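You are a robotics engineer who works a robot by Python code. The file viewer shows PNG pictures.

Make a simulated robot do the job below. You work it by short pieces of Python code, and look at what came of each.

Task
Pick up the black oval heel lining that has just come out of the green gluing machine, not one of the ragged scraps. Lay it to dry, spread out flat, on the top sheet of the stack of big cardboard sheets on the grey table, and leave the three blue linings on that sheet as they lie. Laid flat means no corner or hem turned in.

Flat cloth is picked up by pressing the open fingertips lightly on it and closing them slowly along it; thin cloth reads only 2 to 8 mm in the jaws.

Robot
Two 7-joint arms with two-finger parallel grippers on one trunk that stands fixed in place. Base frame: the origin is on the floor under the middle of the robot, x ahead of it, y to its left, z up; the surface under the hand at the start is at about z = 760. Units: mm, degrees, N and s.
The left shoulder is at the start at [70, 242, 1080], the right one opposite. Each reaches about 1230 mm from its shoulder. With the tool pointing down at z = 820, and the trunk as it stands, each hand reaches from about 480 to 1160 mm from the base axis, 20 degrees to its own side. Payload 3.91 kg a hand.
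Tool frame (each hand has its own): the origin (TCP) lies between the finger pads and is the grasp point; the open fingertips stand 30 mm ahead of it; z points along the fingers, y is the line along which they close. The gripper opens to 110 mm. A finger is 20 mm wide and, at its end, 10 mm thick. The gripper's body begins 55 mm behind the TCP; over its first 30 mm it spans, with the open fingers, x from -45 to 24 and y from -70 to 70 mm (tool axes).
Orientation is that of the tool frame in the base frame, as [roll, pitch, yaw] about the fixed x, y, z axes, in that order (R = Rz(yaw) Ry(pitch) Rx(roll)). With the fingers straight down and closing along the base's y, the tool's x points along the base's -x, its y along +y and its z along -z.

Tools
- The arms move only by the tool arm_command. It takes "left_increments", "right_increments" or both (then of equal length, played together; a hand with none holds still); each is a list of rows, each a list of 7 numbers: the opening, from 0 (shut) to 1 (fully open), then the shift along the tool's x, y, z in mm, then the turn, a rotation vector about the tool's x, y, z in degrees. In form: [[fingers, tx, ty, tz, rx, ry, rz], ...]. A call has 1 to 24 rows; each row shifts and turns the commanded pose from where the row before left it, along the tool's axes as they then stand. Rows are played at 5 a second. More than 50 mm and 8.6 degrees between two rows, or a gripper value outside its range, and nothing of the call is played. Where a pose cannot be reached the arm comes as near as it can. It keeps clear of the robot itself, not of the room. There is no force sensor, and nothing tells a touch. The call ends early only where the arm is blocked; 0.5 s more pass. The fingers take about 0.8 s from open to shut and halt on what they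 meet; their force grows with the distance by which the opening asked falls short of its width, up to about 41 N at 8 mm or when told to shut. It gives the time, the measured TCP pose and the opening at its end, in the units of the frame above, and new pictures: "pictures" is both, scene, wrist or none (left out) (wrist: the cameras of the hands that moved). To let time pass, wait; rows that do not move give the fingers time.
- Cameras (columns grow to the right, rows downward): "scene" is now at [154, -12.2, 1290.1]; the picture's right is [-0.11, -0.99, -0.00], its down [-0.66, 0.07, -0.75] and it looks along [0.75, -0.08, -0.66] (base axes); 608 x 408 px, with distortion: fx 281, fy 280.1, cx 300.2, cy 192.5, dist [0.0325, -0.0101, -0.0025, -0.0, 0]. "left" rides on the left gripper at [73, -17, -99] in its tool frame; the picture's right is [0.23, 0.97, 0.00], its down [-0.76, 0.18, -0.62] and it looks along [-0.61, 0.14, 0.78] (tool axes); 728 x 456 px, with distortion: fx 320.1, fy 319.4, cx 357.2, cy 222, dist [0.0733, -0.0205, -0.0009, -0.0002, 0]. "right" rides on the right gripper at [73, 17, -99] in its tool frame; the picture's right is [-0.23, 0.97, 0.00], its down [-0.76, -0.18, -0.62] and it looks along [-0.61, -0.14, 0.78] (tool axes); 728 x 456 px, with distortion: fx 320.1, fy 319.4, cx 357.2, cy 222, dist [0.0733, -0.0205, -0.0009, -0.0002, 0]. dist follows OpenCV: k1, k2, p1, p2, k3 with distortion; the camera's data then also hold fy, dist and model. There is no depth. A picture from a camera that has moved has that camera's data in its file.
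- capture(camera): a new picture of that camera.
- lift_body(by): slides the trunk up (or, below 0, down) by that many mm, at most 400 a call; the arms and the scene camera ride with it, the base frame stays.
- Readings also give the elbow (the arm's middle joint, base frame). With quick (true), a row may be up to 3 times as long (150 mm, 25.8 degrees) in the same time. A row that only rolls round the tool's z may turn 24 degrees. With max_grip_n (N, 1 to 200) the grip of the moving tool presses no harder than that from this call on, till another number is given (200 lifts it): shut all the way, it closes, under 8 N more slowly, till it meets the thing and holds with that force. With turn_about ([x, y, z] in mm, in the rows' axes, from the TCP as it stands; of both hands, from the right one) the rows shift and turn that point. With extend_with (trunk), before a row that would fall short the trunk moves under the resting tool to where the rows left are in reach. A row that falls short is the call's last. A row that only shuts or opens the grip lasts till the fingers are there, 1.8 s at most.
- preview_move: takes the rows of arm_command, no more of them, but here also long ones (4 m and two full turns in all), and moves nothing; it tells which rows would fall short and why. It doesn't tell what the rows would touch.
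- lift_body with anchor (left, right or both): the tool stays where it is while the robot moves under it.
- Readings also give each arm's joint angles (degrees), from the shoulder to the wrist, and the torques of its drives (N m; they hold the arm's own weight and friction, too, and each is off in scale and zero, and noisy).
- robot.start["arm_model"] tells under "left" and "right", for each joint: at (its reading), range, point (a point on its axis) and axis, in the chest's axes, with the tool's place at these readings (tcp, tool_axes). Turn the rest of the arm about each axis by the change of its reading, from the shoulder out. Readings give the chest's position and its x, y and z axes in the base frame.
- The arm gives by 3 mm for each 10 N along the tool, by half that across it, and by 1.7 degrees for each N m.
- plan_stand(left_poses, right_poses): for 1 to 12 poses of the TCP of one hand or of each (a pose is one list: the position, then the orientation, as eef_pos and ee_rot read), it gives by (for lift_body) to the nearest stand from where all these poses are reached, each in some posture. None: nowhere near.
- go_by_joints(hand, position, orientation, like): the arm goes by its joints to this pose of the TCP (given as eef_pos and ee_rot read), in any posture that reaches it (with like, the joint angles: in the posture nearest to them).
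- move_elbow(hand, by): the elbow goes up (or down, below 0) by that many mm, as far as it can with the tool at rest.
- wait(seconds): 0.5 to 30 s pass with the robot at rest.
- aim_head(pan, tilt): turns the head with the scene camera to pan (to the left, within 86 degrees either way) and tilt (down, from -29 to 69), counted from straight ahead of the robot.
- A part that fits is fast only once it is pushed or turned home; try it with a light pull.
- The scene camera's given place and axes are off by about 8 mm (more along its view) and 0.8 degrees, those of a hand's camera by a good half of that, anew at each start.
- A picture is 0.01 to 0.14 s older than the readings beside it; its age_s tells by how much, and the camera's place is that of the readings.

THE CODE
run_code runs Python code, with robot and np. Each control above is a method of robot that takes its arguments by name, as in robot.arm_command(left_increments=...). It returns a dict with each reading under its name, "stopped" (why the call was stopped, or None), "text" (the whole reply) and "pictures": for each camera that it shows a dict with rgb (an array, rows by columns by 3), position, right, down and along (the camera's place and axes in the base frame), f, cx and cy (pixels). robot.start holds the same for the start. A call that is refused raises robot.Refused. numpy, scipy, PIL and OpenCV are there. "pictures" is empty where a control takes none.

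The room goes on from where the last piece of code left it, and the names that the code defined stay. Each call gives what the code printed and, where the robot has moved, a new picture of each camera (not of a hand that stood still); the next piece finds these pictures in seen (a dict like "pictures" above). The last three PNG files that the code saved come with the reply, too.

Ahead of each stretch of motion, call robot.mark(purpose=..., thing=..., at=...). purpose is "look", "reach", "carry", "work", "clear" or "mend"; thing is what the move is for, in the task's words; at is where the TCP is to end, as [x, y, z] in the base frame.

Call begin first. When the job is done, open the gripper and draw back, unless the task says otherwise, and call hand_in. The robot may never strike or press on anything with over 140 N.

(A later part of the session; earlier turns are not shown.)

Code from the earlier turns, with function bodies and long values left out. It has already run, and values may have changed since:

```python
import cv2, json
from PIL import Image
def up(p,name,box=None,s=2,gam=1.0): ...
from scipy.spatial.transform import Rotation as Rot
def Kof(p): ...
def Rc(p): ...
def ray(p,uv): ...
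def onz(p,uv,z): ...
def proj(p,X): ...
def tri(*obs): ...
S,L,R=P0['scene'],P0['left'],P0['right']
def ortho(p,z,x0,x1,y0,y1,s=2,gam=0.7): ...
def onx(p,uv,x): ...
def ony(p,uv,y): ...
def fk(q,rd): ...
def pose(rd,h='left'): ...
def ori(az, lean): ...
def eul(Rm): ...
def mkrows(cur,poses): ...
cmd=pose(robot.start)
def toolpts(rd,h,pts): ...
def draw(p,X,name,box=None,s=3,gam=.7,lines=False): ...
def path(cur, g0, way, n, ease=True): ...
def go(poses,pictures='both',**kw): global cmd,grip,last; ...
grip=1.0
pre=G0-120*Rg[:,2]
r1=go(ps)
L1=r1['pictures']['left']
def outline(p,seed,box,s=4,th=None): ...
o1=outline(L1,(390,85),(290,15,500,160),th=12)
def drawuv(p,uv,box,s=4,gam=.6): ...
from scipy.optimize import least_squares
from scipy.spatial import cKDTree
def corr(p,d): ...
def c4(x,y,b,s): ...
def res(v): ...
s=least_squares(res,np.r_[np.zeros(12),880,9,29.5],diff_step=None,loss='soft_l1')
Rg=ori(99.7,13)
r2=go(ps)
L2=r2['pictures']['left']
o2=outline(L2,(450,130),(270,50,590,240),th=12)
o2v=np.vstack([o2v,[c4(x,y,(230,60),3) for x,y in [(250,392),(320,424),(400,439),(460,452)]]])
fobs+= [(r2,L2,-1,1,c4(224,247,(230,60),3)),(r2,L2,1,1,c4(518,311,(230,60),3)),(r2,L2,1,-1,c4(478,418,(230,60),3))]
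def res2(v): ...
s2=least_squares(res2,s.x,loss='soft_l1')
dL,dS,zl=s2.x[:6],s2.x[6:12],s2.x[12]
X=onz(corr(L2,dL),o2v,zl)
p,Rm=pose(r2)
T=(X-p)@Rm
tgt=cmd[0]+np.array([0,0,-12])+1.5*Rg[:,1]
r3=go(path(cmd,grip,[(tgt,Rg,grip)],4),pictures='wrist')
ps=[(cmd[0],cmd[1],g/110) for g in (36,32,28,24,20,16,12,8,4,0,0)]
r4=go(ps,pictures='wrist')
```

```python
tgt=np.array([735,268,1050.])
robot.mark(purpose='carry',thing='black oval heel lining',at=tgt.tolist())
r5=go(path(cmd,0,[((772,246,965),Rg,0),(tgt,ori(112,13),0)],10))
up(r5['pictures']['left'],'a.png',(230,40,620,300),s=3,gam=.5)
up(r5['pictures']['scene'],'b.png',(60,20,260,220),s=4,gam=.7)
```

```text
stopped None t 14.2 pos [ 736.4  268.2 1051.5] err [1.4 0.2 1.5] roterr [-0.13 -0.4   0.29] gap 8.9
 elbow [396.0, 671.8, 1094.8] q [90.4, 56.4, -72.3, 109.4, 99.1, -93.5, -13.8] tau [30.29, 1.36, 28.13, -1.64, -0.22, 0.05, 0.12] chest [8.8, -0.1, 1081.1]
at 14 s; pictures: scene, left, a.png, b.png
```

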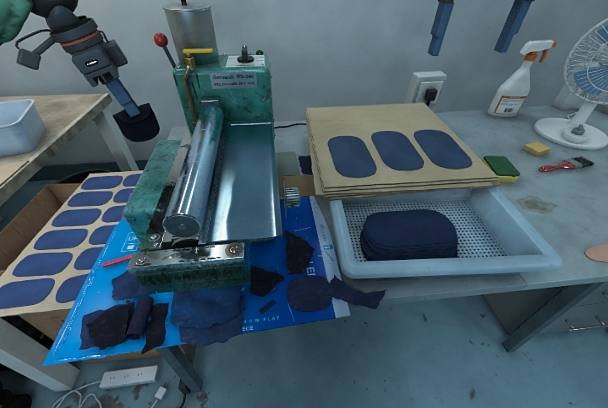

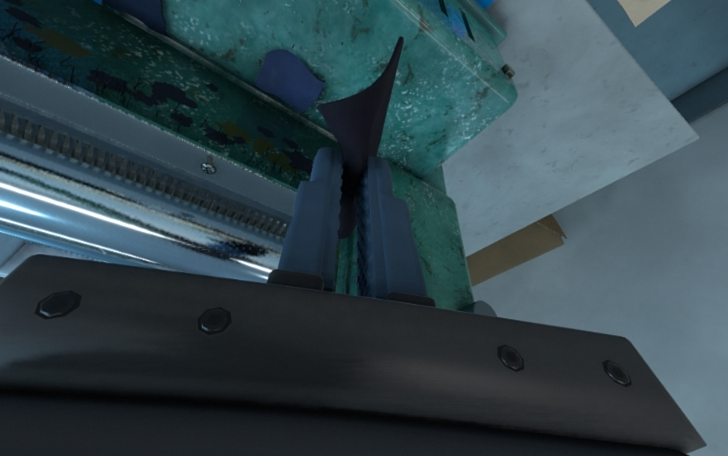

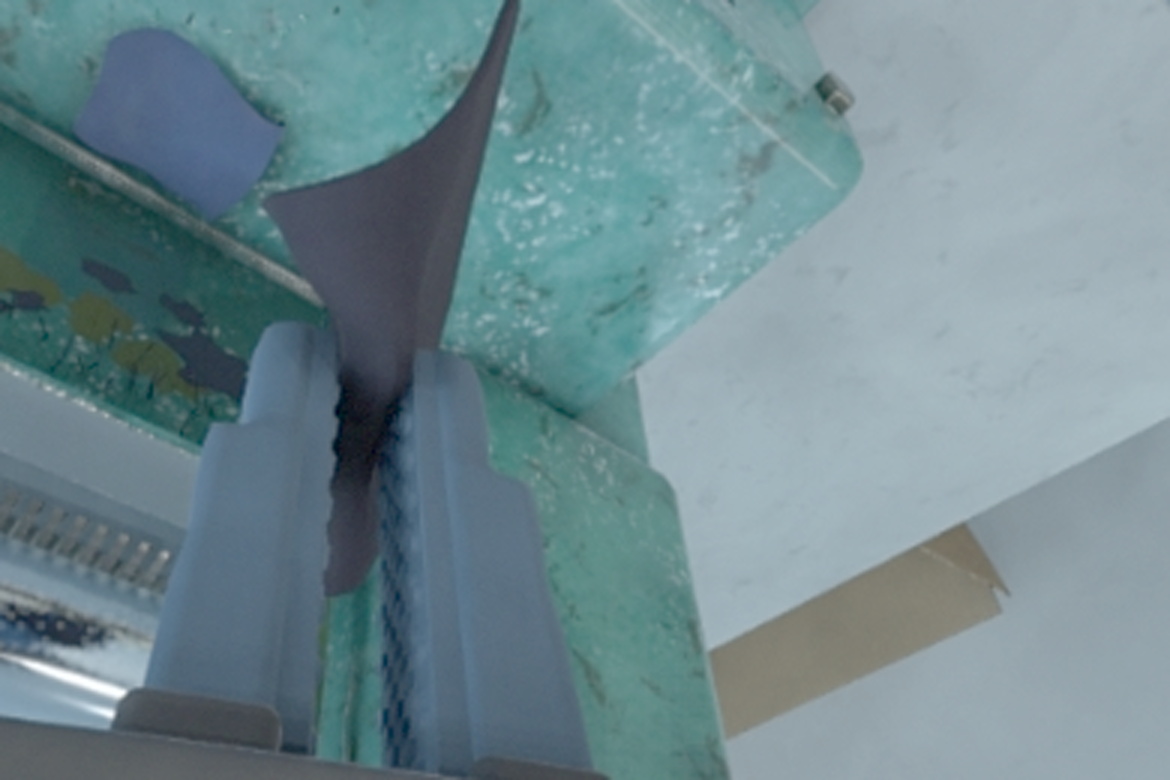

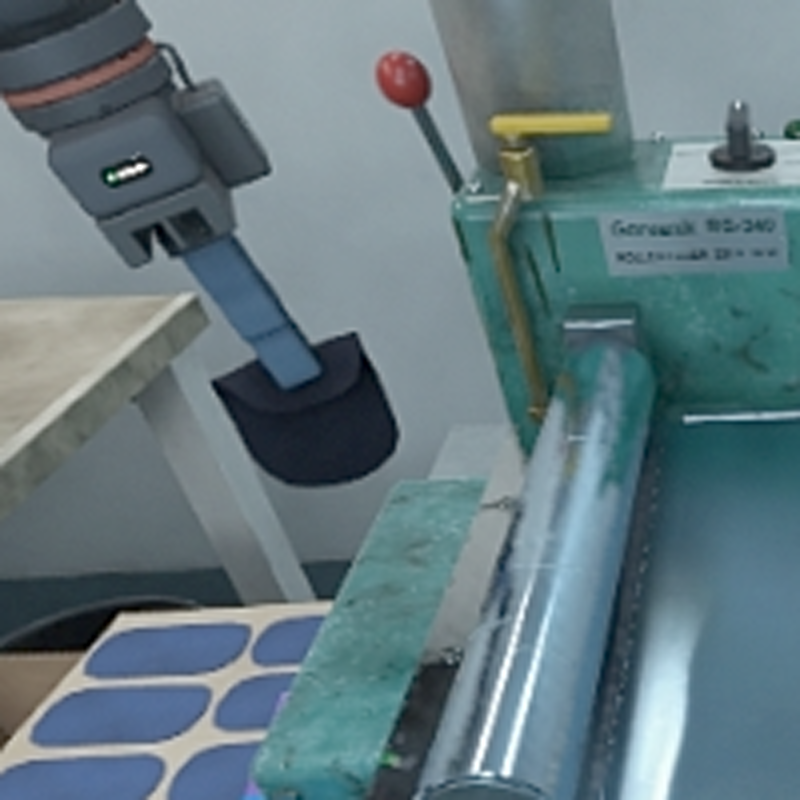

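```python
np.set_printoptions(precision=1)
Sc=corr(S,dS)
print('tower TR',onx(Sc,c4(1035,470,(120,0),7),800),'knob',onx(Sc,c4(865,312,(120,0),7),835),'tank top',onx(corr(r2['pictures']['scene'],dS),c4(505,22,(60,0),4),850))
def ikstep(q,p,Rm,rd,it=6):
    q=np.array(q,float)
    for _ in range(it):
        pts,t,Rt=fk(q,rd);e=np.r_[p-t,Rot.from_matrix(Rm@Rt.T).as_rotvec()*300]
        J=np.zeros((6,7))
        for i in range(7):
            dq=q.copy();dq[i]+=.01;_,t2,R2=fk(dq,rd);J[:,i]=np.r_[t2-t,Rot.from_matrix(R2@Rt.T).as_rotvec()*300]/.01
        q+=np.linalg.pinv(J)@e
    return q
def raise_elbow(q,rd,by):
    q=np.array(q,float);pts,p,Rm=fk(q,rd);z=pts[3][2]+by
    for k in range(200):
        pts,t,Rt=fk(q,rd)
        if pts[3][2]>z:break
        J=np.zeros((6,7));je=np.zeros(7)
        for i in range(7):
            dq=q.copy();dq[i]+=.01;p2,t2,R2=fk(dq,rd);J[:,i]=np.r_[t2-t,Rot.from_matrix(R2@Rt.T).as_rotvec()*300]/.01;je[i]=p2[3][2]-pts[3][2]
        n=np.linalg.svd(J)[2][-1];n*=np.sign(n@je);q=ikstep(q+n,p,Rm,rd,2)
    return q
boxes=[((793,-28,760),(930,185,1085)),((812,5,1080),(860,55,1122)),((795,75,1080),(905,180,1220)),((430,85,900),(795,165,1028)),((430,-30,900),(795,185,985))]
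def clear(pts):
    fa=np.array([pts[3]+(pts[5]-pts[3])*t for t in np.linspace(0,1,41)])
    return min(np.linalg.norm(np.maximum(0,np.maximum(np.array(a)-fa,fa-np.array(b))),axis=1).min() for a,b in boxes)
# validate on the first reach
q=robot.start['left_joint angles']
for p,Rm,g in path(pose(robot.start),1,[((718,245,1110),ori(138,10),.7),(pre,ori(101,18),.42)],14): q=ikstep(q,p,Rm,robot.start,3)
print(q,r1['left_joint angles'],fk(q,robot.start)[0][3],r1['left_elbow'])
Rp=ori(180,13)
way=[((690,225,1140),ori(130,13),0),((680,40,1165),ori(160,13),0),((760,-150,1140),ori(178,13),0),((900,-200,1060),Rp,0),((975,-205,975),Rp,0),((975,-280,905),Rp,0)]
for by in (0,150,250):
    q=raise_elbow(r5['left_joint angles'],r5,by);print('by',by,q)
    for i,(p,Rm,g) in enumerate(path(cmd,0,way,30,ease=False)):
        q=ikstep(q,p,Rm,r5,3);pts=fk(q,r5)[0]
        if i%3==2: print(p,'elbow',pts[3],'clear %.0f'%clear(pts),q)
```

```text
tower TR [ 800.   -19.  1081.7] knob [ 835.    29.1 1118. ] tank top [ 850.   134.1 1184.2]
[ 75.4  52.4 -55.6 104.1  95.7 -98.3 -28.2] [87.3, 56.6, -71.0, 105.2, 101.6, -90.4, -29.0] [ 417.9  653.2 1010.6] [396.5, 674.5, 1076.0]
by 0 [ 91.   56.5 -73.  109.4  99.3 -93.2 -13.9]
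[ 693.8  235.8 1131.7] elbow [ 412.3  660.  1135.3] clear 183 [ 97.   53.8 -71.9 111.9 101.6 -97.5   7.3]
[ 684.2  169.1 1154.3] elbow [ 451.2  619.6 1162.8] clear 188 [100.4  47.6 -73.3 112.8 100.2 -98.1  28.5]
[ 680.3   70.4 1164.3] elbow [ 505.3  544.7 1195.3] clear 201 [103.5  37.5 -75.8 111.   98.3 -98.5  50.6]
[ 689.4  -21.  1162.4] elbow [ 545.9  462.4 1217.3] clear 195 [105.   27.6 -78.4 106.   96.3 -98.5  64.8]
[ 727.9 -110.3 1150.9] elbow [ 575.6  370.8 1226. ] clear 168 [105.3  17.4 -81.2  95.8  93.6 -97.7  71.9]
[ 778.8 -162.5 1132.2] elbow [ 588.8  307.4 1220.8] clear 139 [104.5  10.6 -83.5  85.3  91.  -96.6  73.3]
[ 857.3 -192.1 1089.8] elbow [ 598.5  253.  1196. ] clear 100 [101.9   4.8 -86.   72.   87.8 -93.3  66.5]
[ 932.1 -201.8 1033.7] elbow [ 603.2  205.1 1163. ] clear 82 [ 98.5  -0.2 -88.3  58.5  85.2 -89.2  58.6]
[ 975.  -207.8  965.3] elbow [ 603.8  169.1 1124.5] clear 52 [ 94.5  -4.  -90.1  49.1  83.3 -84.9  53.4]
[ 975. -280.  905.] elbow [ 585.6   81.2 1090.6] clear 63 [ 91.  -13.6 -91.6  36.9  81.9 -81.6  51.2]
by 150 [ 121.9   55.6 -112.5  109.4  111.6  -75.4  -18.8]
[ 693.8  235.8 1131.7] elbow [ 352.   657.  1289.2] clear 183 [ 128.5   53.2 -111.7  111.9  114.   -78.4    1.3]
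[ 684.2  169.1 1154.3] elbow [ 375.4  613.8 1332.9] clear 188 [ 131.4   46.6 -112.   112.8  114.   -76.6   21.9]
[ 680.3   70.4 1164.3] elbow [ 413.5  532.6 1384.4] clear 201 [ 133.    35.7 -112.3  111.   114.7  -74.    43.4]
[ 689.4  -21.  1162.4] elbow [ 447.   443.5 1414.8] clear 212 [ 133.    25.2 -112.4  106.   115.8  -72.4   57.3]
[ 727.9 -110.3 1150.9] elbow [ 481.9  345.1 1417.6] clear 220 [ 130.6   14.3 -112.9   95.8  116.8  -72.1   65. ]
[ 778.8 -162.5 1132.2] elbow [ 507.8  277.  1397.7] clear 204 [ 127.3    7.  -114.2   85.3  117.2  -72.7   67.3]
[ 857.3 -192.1 1089.8] elbow [ 541.1  221.6 1346.4] clear 158 [ 120.9    1.1 -115.9   72.   116.1  -72.8   62.2]
[ 932.1 -201.8 1033.7] elbow [ 567.5  176.3 1282.7] clear 113 [ 113.7   -3.7 -117.7   58.5  115.   -72.6   55.6]
[ 975.  -207.8  965.3] elbow [ 582.3  142.9 1222.2] clear 90 [ 107.2   -7.4 -119.3   49.1  113.7  -71.    51.3]
[ 975. -280.  905.] elbow [ 573.3   62.1 1159.3] clear 97 [ 100.8  -16.3 -120.2   36.9  113.2  -71.1   49.8]
by 250 [ 138.6   48.7 -135.5  109.4  122.3  -63.6  -25.2]
[ 693.8  235.8 1131.7] elbow [ 311.4  611.7 1397.6] clear 183 [ 146.3   45.4 -135.8  111.9  125.5  -65.4   -6.5]
[ 684.2  169.1 1154.3] elbow [ 319.2  554.6 1448.6] clear 188 [ 149.1   37.7 -135.9  112.8  127.5  -61.9   12.6]
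[ 680.3   70.4 1164.3] elbow [ 338.7  457.2 1500.6] clear 201 [ 150.2   25.9 -134.9  111.   131.1  -58.    32.1]
[ 689.4  -21.  1162.4] elbow [ 360.7  360.4 1523.3] clear 212 [ 149.3   15.2 -133.4  106.   134.8  -56.3   44.8]
[ 727.9 -110.3 1150.9] elbow [ 396.   263.  1513.3] clear 239 [ 145.5    4.8 -132.7   95.8  138.1  -57.2   52.4]
[ 778.8 -162.5 1132.2] elbow [ 430.7  199.4 1482.6] clear 242 [ 140.6   -2.  -133.6   85.3  139.7  -59.1   55.6]
[ 857.3 -192.1 1089.8] elbow [ 482.9  154.4 1419.5] clear 204 [ 132.    -6.8 -135.4   72.   139.2  -61.2   52.4]
[ 932.1 -201.8 1033.7] elbow [ 527.8  121.6 1342.5] clear 156 [ 122.5  -10.5 -137.5   58.5  138.2  -63.    48. ]
[ 975.  -207.8  965.3] elbow [ 554.6   97.4 1272. ] clear 122 [ 114.4  -13.2 -139.3   49.1  137.1  -62.9   45. ]
[ 975. -280.  905.] elbow [ 553.8   30.5 1194.9] clear 123 [ 106.4  -20.7 -140.4   36.9  136.7  -64.9   45.1]
at 14 s; pictures: none, as the robot has not moved
```

```python
robot.mark(purpose='carry',thing='black oval heel lining',at=[945,-215,1025])
re=robot.move_elbow(hand='left',by=170)
print(re['text']);print(pose(re)[0]-cmd[0])
way=[((690,225,1140),ori(130,13),0),((680,40,1168),ori(160,13),0),((755,-150,1145),ori(178,13),0),((860,-200,1090),Rp,0)]
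ps=path(cmd,0,way,22)
rows=np.array(mkrows(cmd,ps));print(np.linalg.norm(rows[:,1:4],axis=1),np.linalg.norm(rows[:,4:],axis=1))
pv=robot.preview_move(left_increments=rows.tolist())['text'];print(pv)
if pv.startswith('every') and re['left_finger_gap']>3:
    r6=go(ps)
    print('clear',clear(fk(r6['left_joint angles'],r6)[0]))
```

```text
clock: 16.3
left_eef_pos: [736.4, 267.7, 1051.3]
left_ee_rot: [179.7, 13.4, 111.7]
left_finger_gap: 8.9
left_joint angles: [125.5, 54.7, -117.5, 109.4, 113.5, -73.0, -19.9]
left_joint torques: [28.18, -12.31, 27.88, -5.46, -0.16, -0.08, 0.16]
left_elbow: [354.7, 665.3, 1268.1]
right_eef_pos: [646.4, -359.4, 1172.8]
right_ee_rot: [-180.0, -0.1, -180.0]
right_finger_gap: 110.0
right_joint angles: [99.8, 61.9, -68.8, 111.9, 106.4, -115.3, 54.6]
right_joint torques: [48.23, -5.98, 14.77, -2.98, -0.01, 0.3, 0.16]
right_elbow: [349.8, -705.5, 1142.3]
trunk travel left (down, up): [-525.0, 415.0]
chest position: [8.5, -0.6, 1081.5]
chest axes: [[1.0, 0.0, -0.0081], [0.0, 1.0, 0.0008], [0.0081, -0.0008, 1.0]]
head pan, tilt: [-6.2, 40.7]
[ 1.4 -0.3  1.3]
[19.8 23.9 25.9 24.6 19.8 23.1 30.9 36.7 39.6 38.7 35.4 37.7 39.1 38.1 34.7 29.5 24.4 25.7 26.3 25.  22.3 18.6] [2.7 3.3 3.8 4.3 4.6 4.9 5.2 5.4 5.6 5.7 4.4 3.1 3.1 3.  2.9 2.8 1.6 0.4 0.4 0.4 0.3 0.3]
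every row is in reach
stopped None t 22.0 pos [ 857.8 -199.3 1093.1] err [-2.2  0.7  3.1] roterr [-0.1 -0.2 -0.1] gap 8.3
 elbow [525.7, 214.0, 1375.0] q [124.7, 0.4, -119.3, 73.7, 120.0, -70.3, 62.6] tau [37.89, 8.89, 21.38, -9.68, -0.27, -0.09, 0.09] chest [10.4, -5.0, 1080.0]
clear 180.89653117404922
at 22 s; pictures: scene, left
```

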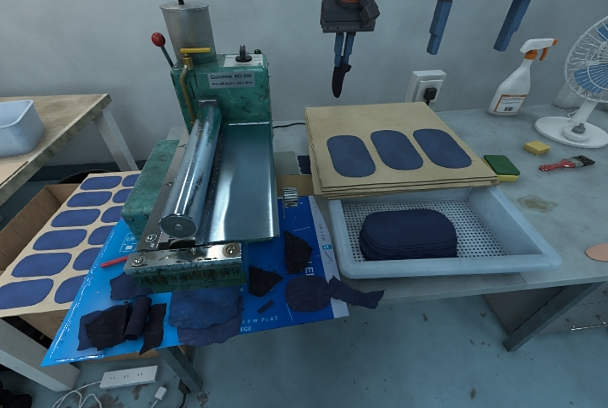

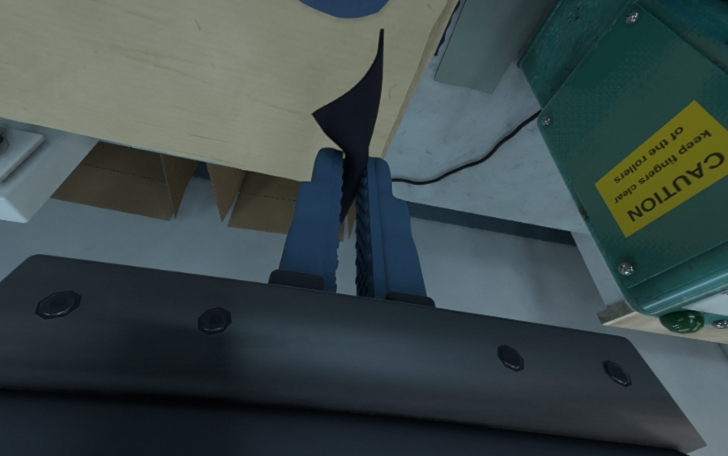

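```python
L6=r6['pictures']['left'];S6=r6['pictures']['scene']
R6=robot.capture(camera='right')['pictures']['right']
up(L6,'a.png',(230,0,560,260),s=4,gam=.5)
up(S6,'b.png',(290,0,420,130),s=7,gam=.6)
up(R6,'c.png',s=2,gam=.7)
Rr=corr(R,np.array([0,0,0,0,0,0.]))
print(tri((Sc,c4(97,105,(290,90),6)),(corr(L6,dL),(388,165))), tri((Sc,c4(97,105,(290,90),6)),(R,c4(1135,835,(150,0),3))))
print(tri((Sc,c4(803,73,(290,90),6)),(R,c4(472,922,(150,0),3))),tri((Sc,c4(1243,517,(290,90),6)),(R,c4(146,266,(150,0),3))))
for z in (845,850,855,860):
    print(z,onz(corr(L6,dL),(345,18),z),onz(Sc,c4(330,270,(290,90),6),z),onz(R,c4(950,596,(150,0),3),z),onz(corr(L,dL),(25,119),z),'|',onz(corr(L6,dL),(100,141),z),onz(Sc,c4(450,88,(290,90),6),z),onz(R,c4(800,880,(150,0),3),z))
```

```text
(array([1006.4, -134.3,  888.5]), [[0.7, 0.5], [1.5, 1.7]]) (array([1089.4, -140.4,  857.1]), [[-0.8, -1.4], [-2.4, -2.4]])
(array([1102.2, -578. ,  844.2]), [[-0.9, -0.6], [-1.5, -1.0]]) (array([ 649.6, -561. ,  849.8]), [[-0.2, -0.0], [-0.3, -0.1]])
845 [ 889.  -212.7  845. ] [ 899.5 -239.   845. ] [ 895.9 -238.7  845. ] [ 889.3 -220.   845. ] | [1102.9 -482.3  845. ] [1102.1 -360.   845. ] [1111.7 -342.9  845. ]
850 [ 887.1 -212.7  850. ] [ 891.  -236.5  850. ] [ 892.1 -239.9  850. ] [ 886.3 -215.6  850. ] | [1097.7 -478.1  850. ] [1091.3 -356.1  850. ] [1105.4 -342.9  850. ]
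855 [ 885.3 -212.7  855. ] [ 882.5 -233.9  855. ] [ 888.3 -241.2  855. ] [ 883.2 -211.1  855. ] | [1092.5 -474.   855. ] [1080.5 -352.2  855. ] [1099.1 -342.9  855. ]
860 [ 883.4 -212.7  860. ] [ 874.1 -231.4  860. ] [ 884.5 -242.4  860. ] [ 880.2 -206.7  860. ] | [1087.4 -469.8  860. ] [1069.8 -348.3  860. ] [1092.8 -342.9  860. ]
at 22 s; pictures: a.png, b.png, c.png
```

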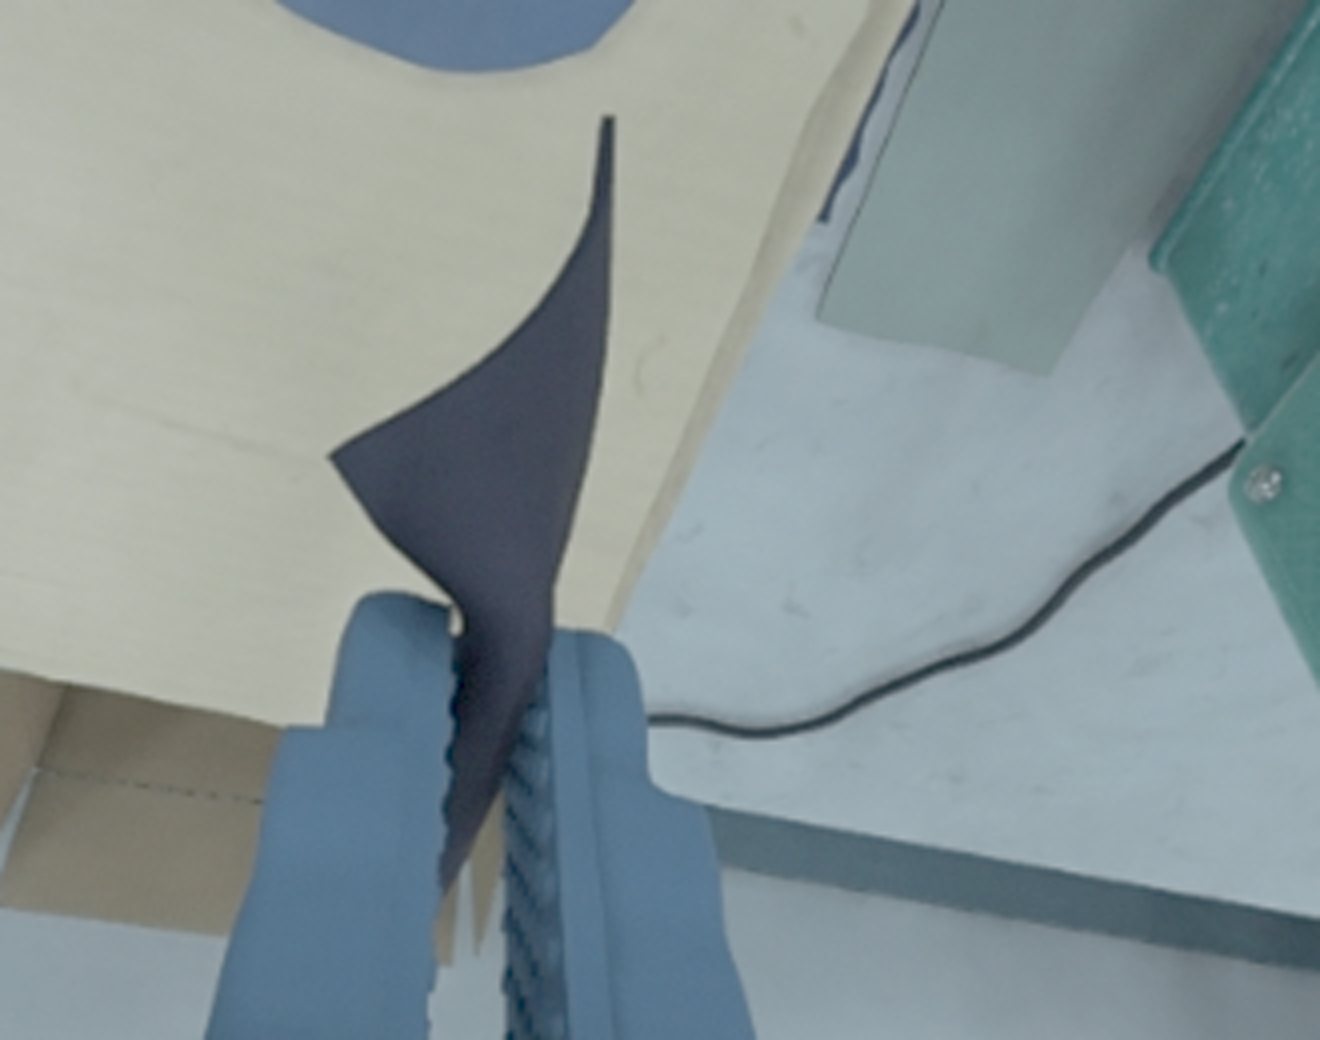

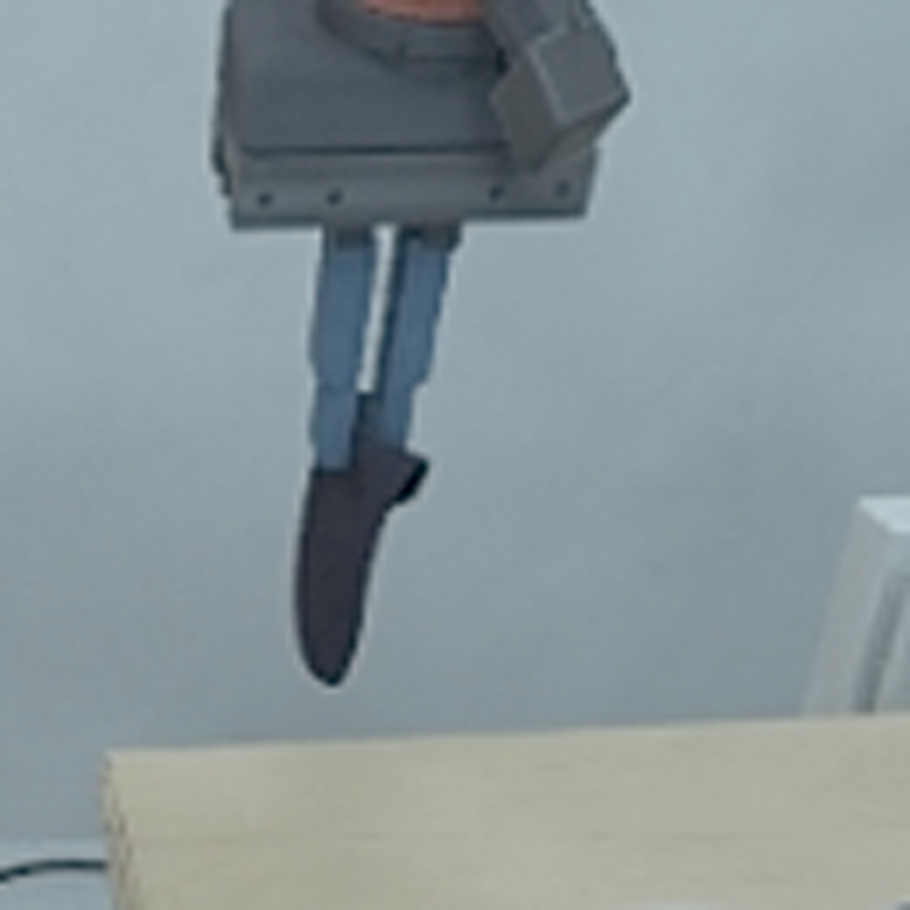

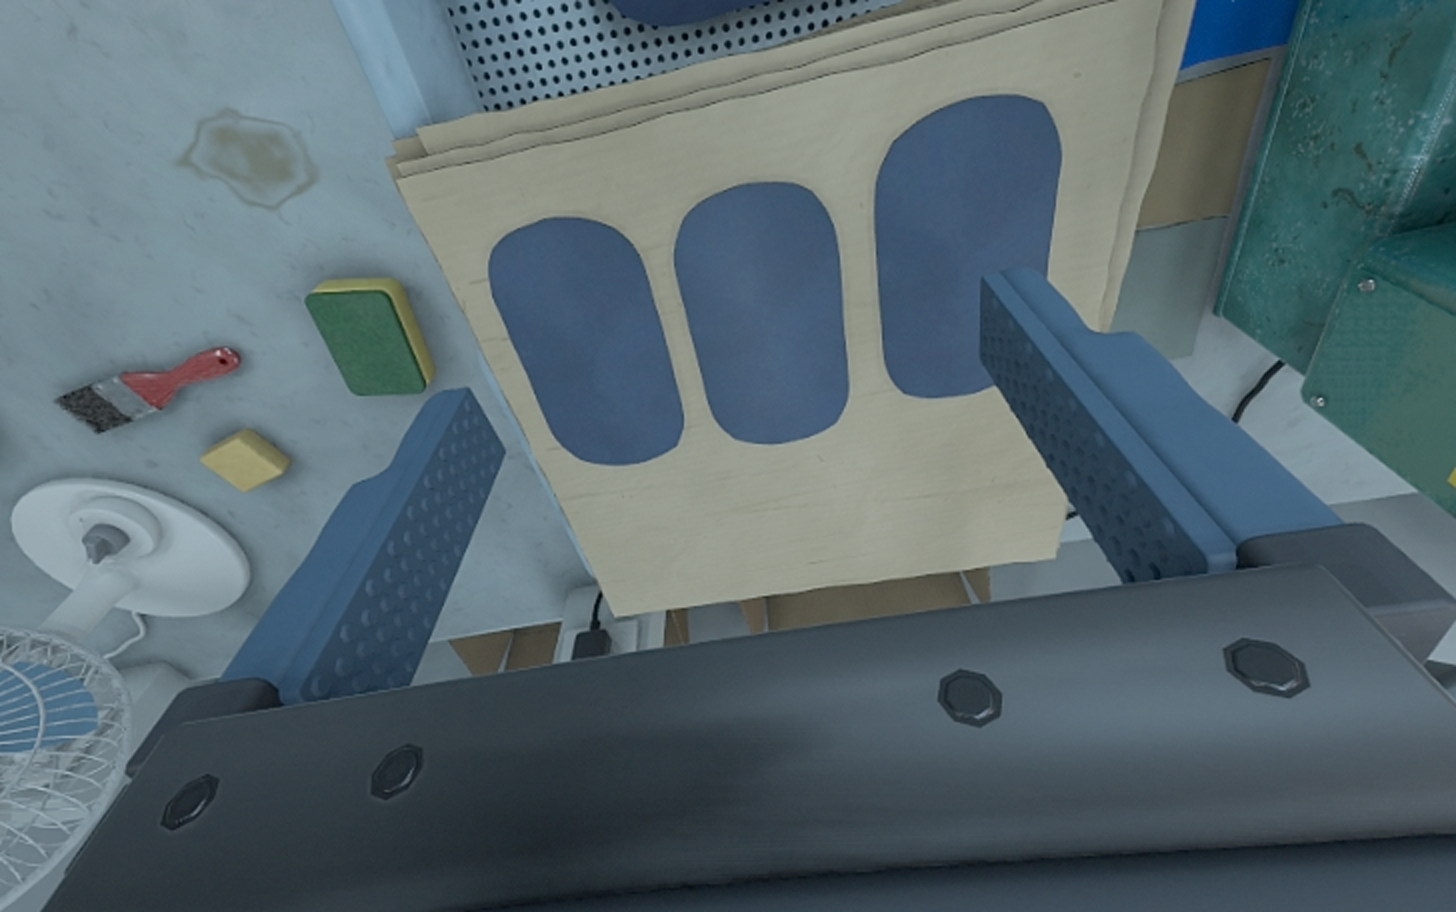

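```python
tip=onx(corr(S6,dS),c4(333,686,(290,0),7),868);print('tail tip',tip,'drop',r6['left_eef_pos'][2]-tip[2])
way=[((960,-182,1010),Rp,0),((985,-203,962),Rp,0),((985,-250,930),Rp,0),((985,-292,903),Rp,0)]
ps=path(cmd,0,way[:2],7,ease=False)
ps=path(cmd,0,way,22)
rows=mkrows(cmd,ps);pv=robot.preview_move(left_increments=rows)['text'];print(pv)
q=r6['left_joint angles'];cl=[]
for p,Rm,g in ps[2::3]:
    q=ikstep(q,p,Rm,r6,3);cl.append(clear(fk(q,r6)[0]))
print(np.array(cl),q)
drop=r6['left_eef_pos'][2]-tip[2]
if pv.startswith('every') and min(cl)>75 and 95<drop<122:
    robot.mark(purpose='carry',thing='black oval heel lining',at=[985,-292,903])
    r7=go(ps)
    up(r7['pictures']['left'],'a.png',(200,0,600,280),s=3,gam=.5)
    up(r7['pictures']['scene'],'b.png',(300,50,430,150),s=8,gam=.6)
    R7=robot.capture(camera='right')['pictures']['right'];up(R7,'c.png',(330,150,560,310),s=5,gam=.6)
```

```text
tail tip [ 868.  -199.4  976.3] drop 116.79294078257078
every row is in reach
[147.5 121.   98.7  94.7  91.6  94.3 104.4] [ 101.   -18.  -123.5   33.3  117.5  -70.9   47.2]
stopped None t 26.8 pos [ 984.2 -290.9  906.8] err [-0.8  1.1  3.8] roterr [-0.2 -0.2 -0.2] gap 8.3
 elbow [576.8, 62.2, 1157.9] q [101.2, -15.7, -117.1, 37.5, 110.1, -72.2, 50.8] tau [43.61, 5.87, 16.52, -7.39, -0.26, 0.01, 0.08] chest [10.4, -5.2, 1076.2]
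at 27 s; pictures: scene, left, a.png, b.png, c.png
```

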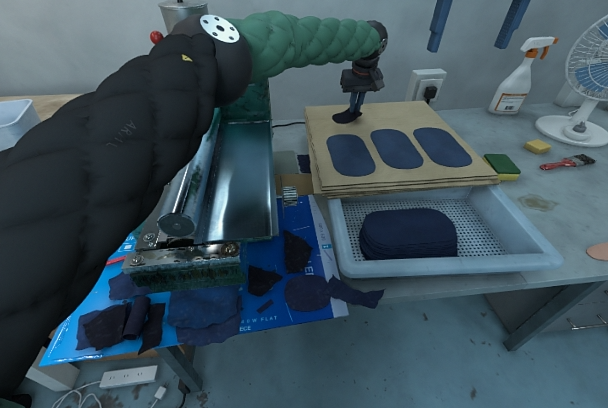

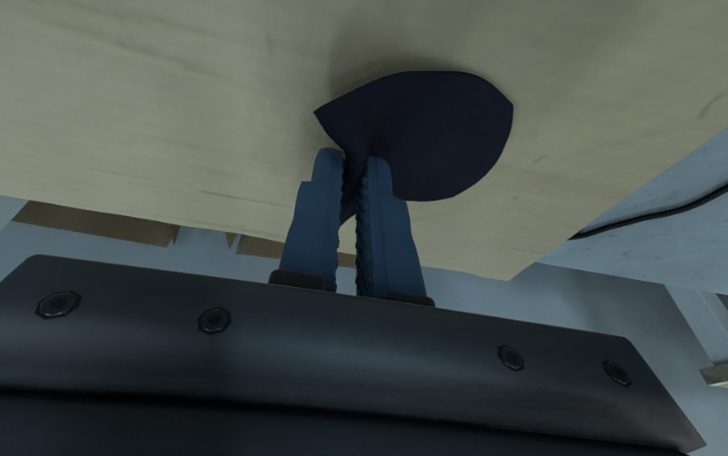

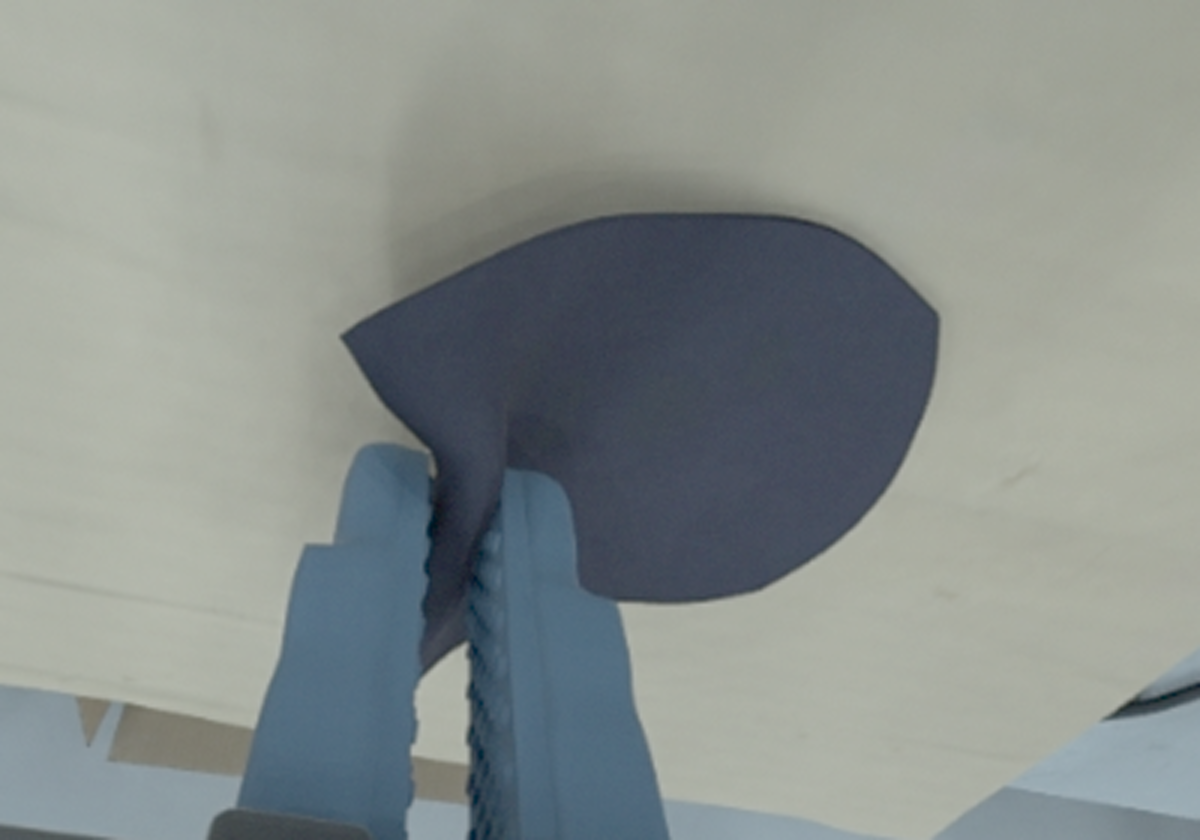

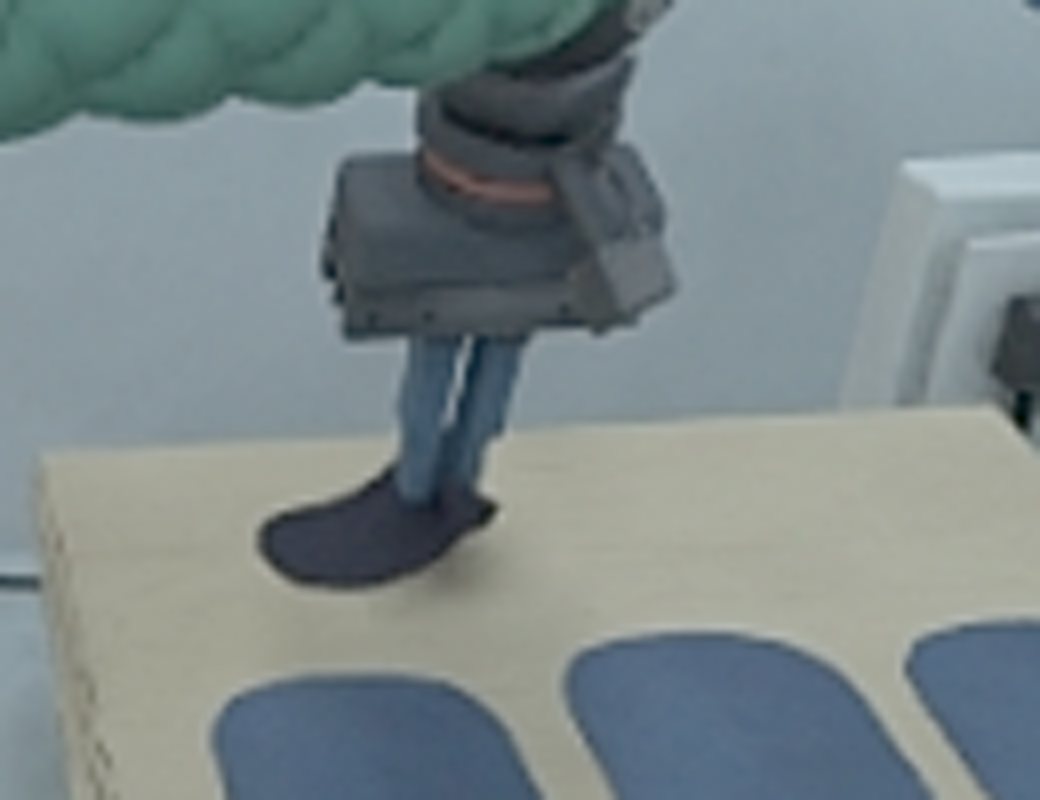

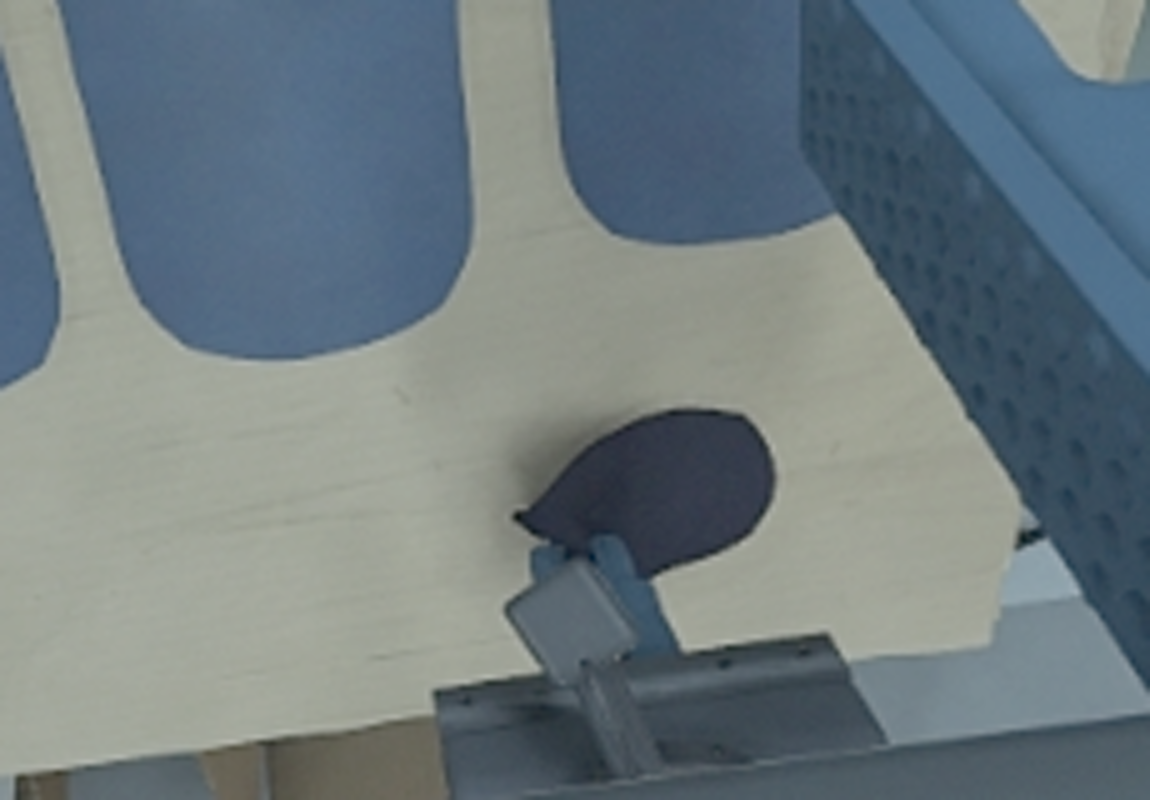

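```python
p0=cmd[0].copy()
ps=[(p0+d,Rp,g) for d,g in (([0,-4,0],.25),([0,-12,0],.5),([0,-20,1],.65),([-1,-24,6],.7),([-4,-25,16],.7),([-8,-25,30],.7),([-11,-25,42],.7))]
print(robot.preview_move(left_increments=mkrows(cmd,ps))['text'])
robot.mark(purpose='clear',thing='black oval heel lining',at=ps[-1][0].tolist())
r8=go(ps)
up(r8['pictures']['left'],'a.png',(200,0,600,280),s=3,gam=.5)
up(r8['pictures']['scene'],'b.png',(300,50,430,150),s=8,gam=.6)
R8=robot.capture(camera='right')['pictures']['right'];up(R8,'c.png',(330,150,560,310),s=5,gam=.6)
```

```text
every row is in reach
stopped None t 28.7 pos [ 972.4 -316.1  949.3] err [-1.6  0.9  4.3] roterr [-0.2  0.2  0. ] gap 77.2
 elbow [564.6, 41.3, 1173.1] q [102.6, -18.3, -114.5, 34.0, 110.0, -76.0, 50.1] tau [42.53, 6.15, 16.21, -7.6, -0.39, -0.06, 0.12] chest [10.3, -5.2, 1076.1]
at 29 s; pictures: scene, left, a.png, b.png, c.png
```

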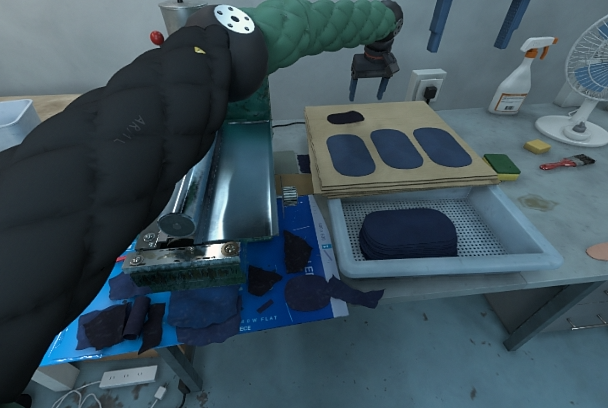

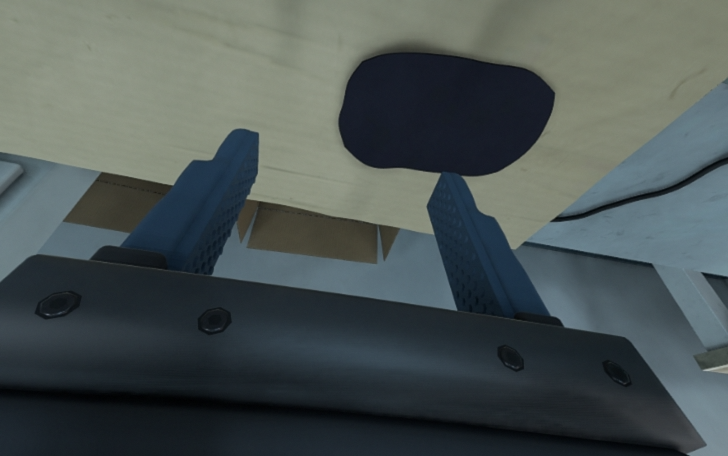

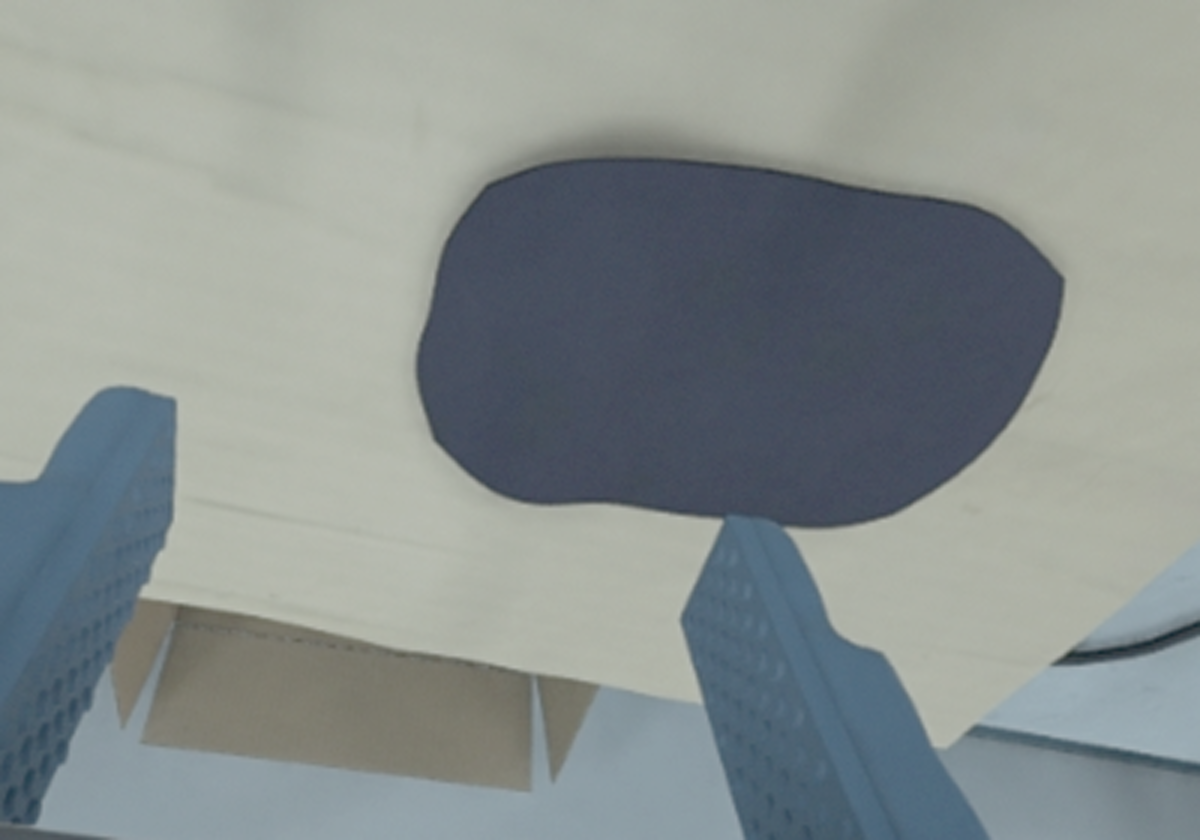

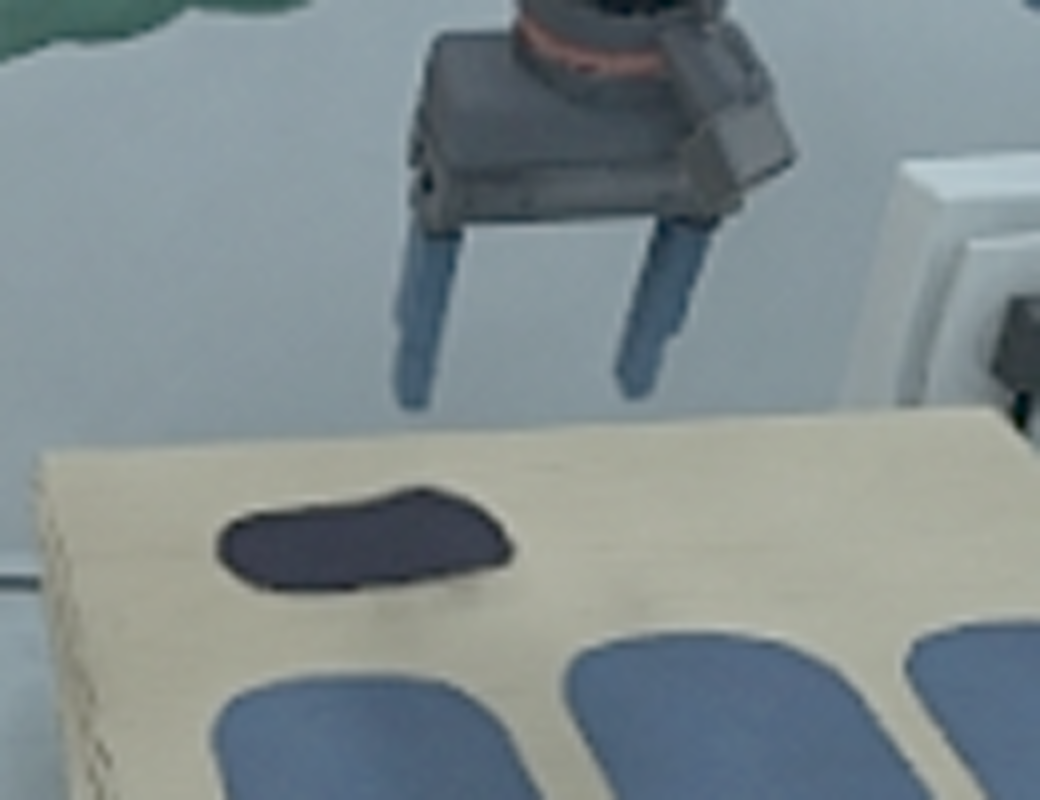

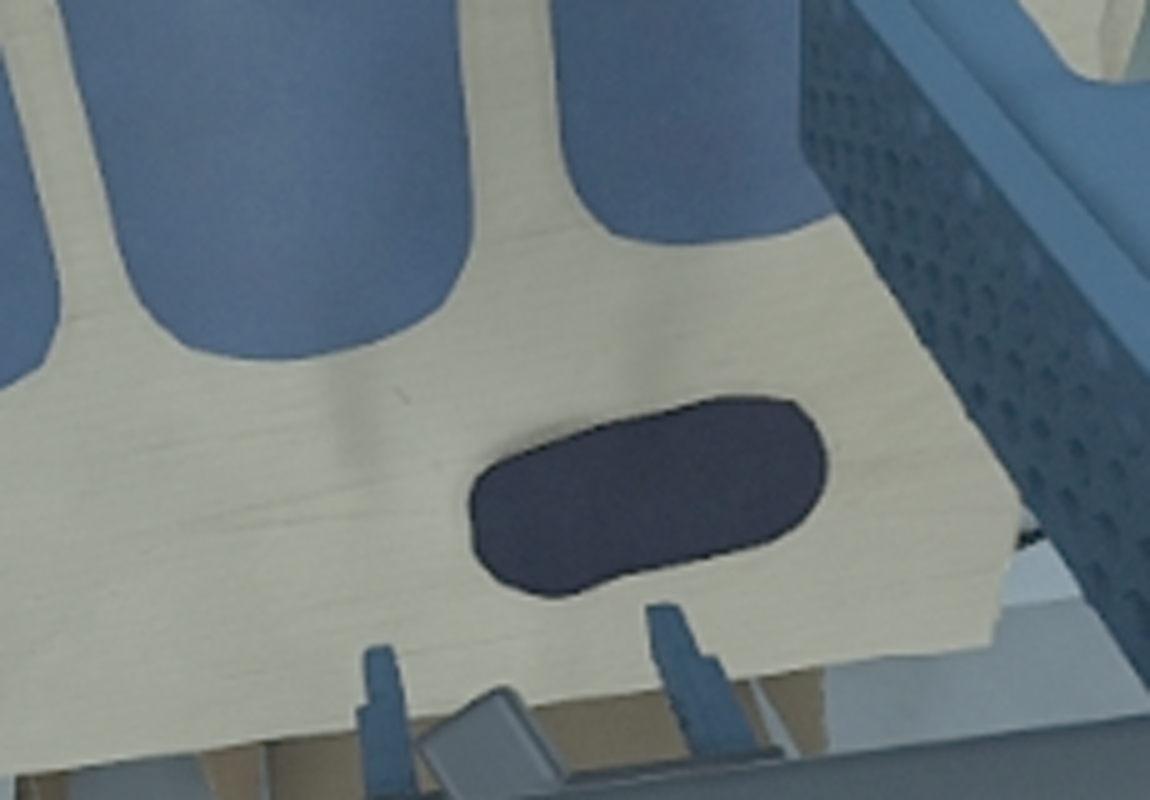

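```python
L8=robot.capture(camera='left')['pictures']['left'];S8=robot.capture(camera='scene')['pictures']['scene'];R8=robot.capture(camera='right')['pictures']['right']
def dark(p,seed,box,s=4):
    im=cv2.resize(cv2.GaussianBlur(p['rgb'],(0,0),0.5)[box[1]:box[3],box[0]:box[2]].astype('f4'),None,fx=s,fy=s,interpolation=cv2.INTER_CUBIC)[...,0]
    lo=im[(seed[1]-box[1])*s,(seed[0]-box[0])*s];hi=np.percentile(im,75)
    m=(im<lo+0.35*(hi-lo)).astype('u1');n,lab=cv2.connectedComponents(m);m=(lab==lab[(seed[1]-box[1])*s,(seed[0]-box[0])*s]).astype('u1')
    c=max(cv2.findContours(m,cv2.RETR_EXTERNAL,cv2.CHAIN_APPROX_NONE)[0],key=len)[:,0]
    return (c+.5)/s-.5+box[:2]
o8=dark(L8,(440,110),(320,30,580,180))
ref=onz(corr(L1,dL),o1,zl)[:,:2];(cx_,cy_),sz,an=cv2.minAreaRect(ref.astype('f4'))
a=np.radians(an);ref=(ref-[cx_,cy_])@np.array([[np.cos(a),-np.sin(a)],[np.sin(a),np.cos(a)]])
print('ref',sz,cv2.contourArea(ref.astype('f4')))
def fitref(X,sel):
    def f(v):
        c,s_=np.cos(v[2]),np.sin(v[2]);A=ref@np.array([[c,s_],[-s_,c]])+v[:2];return cKDTree(A).query(X[sel][::5,:2])[0]
    s_=least_squares(f,[X[:,0].mean(),X[:,1].max()-61,np.pi/2],loss='soft_l1');v=s_.x;c,sn=np.cos(v[2]),np.sin(v[2])
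    return ref@np.array([[c,sn],[-sn,c]])+v[:2],v,np.sqrt((s_.fun**2).mean())
for z in (848,851,854,857):
    X=onz(corr(L8,dL),o8,z);A,v,e=fitref(X,X[:,1]>X[:,1].max()-55)
    print(z,cv2.minAreaRect(X[:,:2].astype('f4')),cv2.contourArea(X[:,:2].astype('f4')),v,e)
z=852;X=onz(corr(L8,dL),o8,z);A,v,e=fitref(X,X[:,1]>X[:,1].max()-55);A3=np.c_[A,np.full(len(A),z)][::10]
Image.fromarray(drawuv(L8,proj(corr(L8,dL),A3),(300,20,580,200),s=5,gam=.45)).save('a.png')
Image.fromarray(drawuv(S8,proj(corr(S8,dS),A3),(315,100,380,135),s=16,gam=.5)).save('b.png')
Image.fromarray(drawuv(R8,proj(R8,A3),(405,215,510,285),s=12,gam=.5)).save('c.png')
```

```text
ref (122.78203582763672, 74.6069107055664) 8069.345963410533
848 ((994.92333984375, -261.1330261230469), (84.08431243896484, 125.27643585205078), 3.367002487182617) 8827.711268715095 [ 991.8 -259.6    1.6] 2.518606037896933
851 ((993.0805053710938, -262.3282470703125), (82.64063262939453, 123.12550354003906), 3.3669559955596924) 8527.178745830897 [ 989.6 -262.     1.6] 2.1842624526681944
854 ((991.2376708984375, -263.5234069824219), (81.19682312011719, 120.97455596923828), 3.3669095039367676) 8231.8508115476 [ 987.8 -264.4    1.6] 1.8363571301272632
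857 ((989.3948974609375, -264.7185974121094), (79.75318145751953, 118.82365417480469), 3.3669896125793457) 7941.727770751342 [ 986.  -266.8    1.6] 1.5335987260578237
at 29 s; pictures: a.png, b.png, c.png
```

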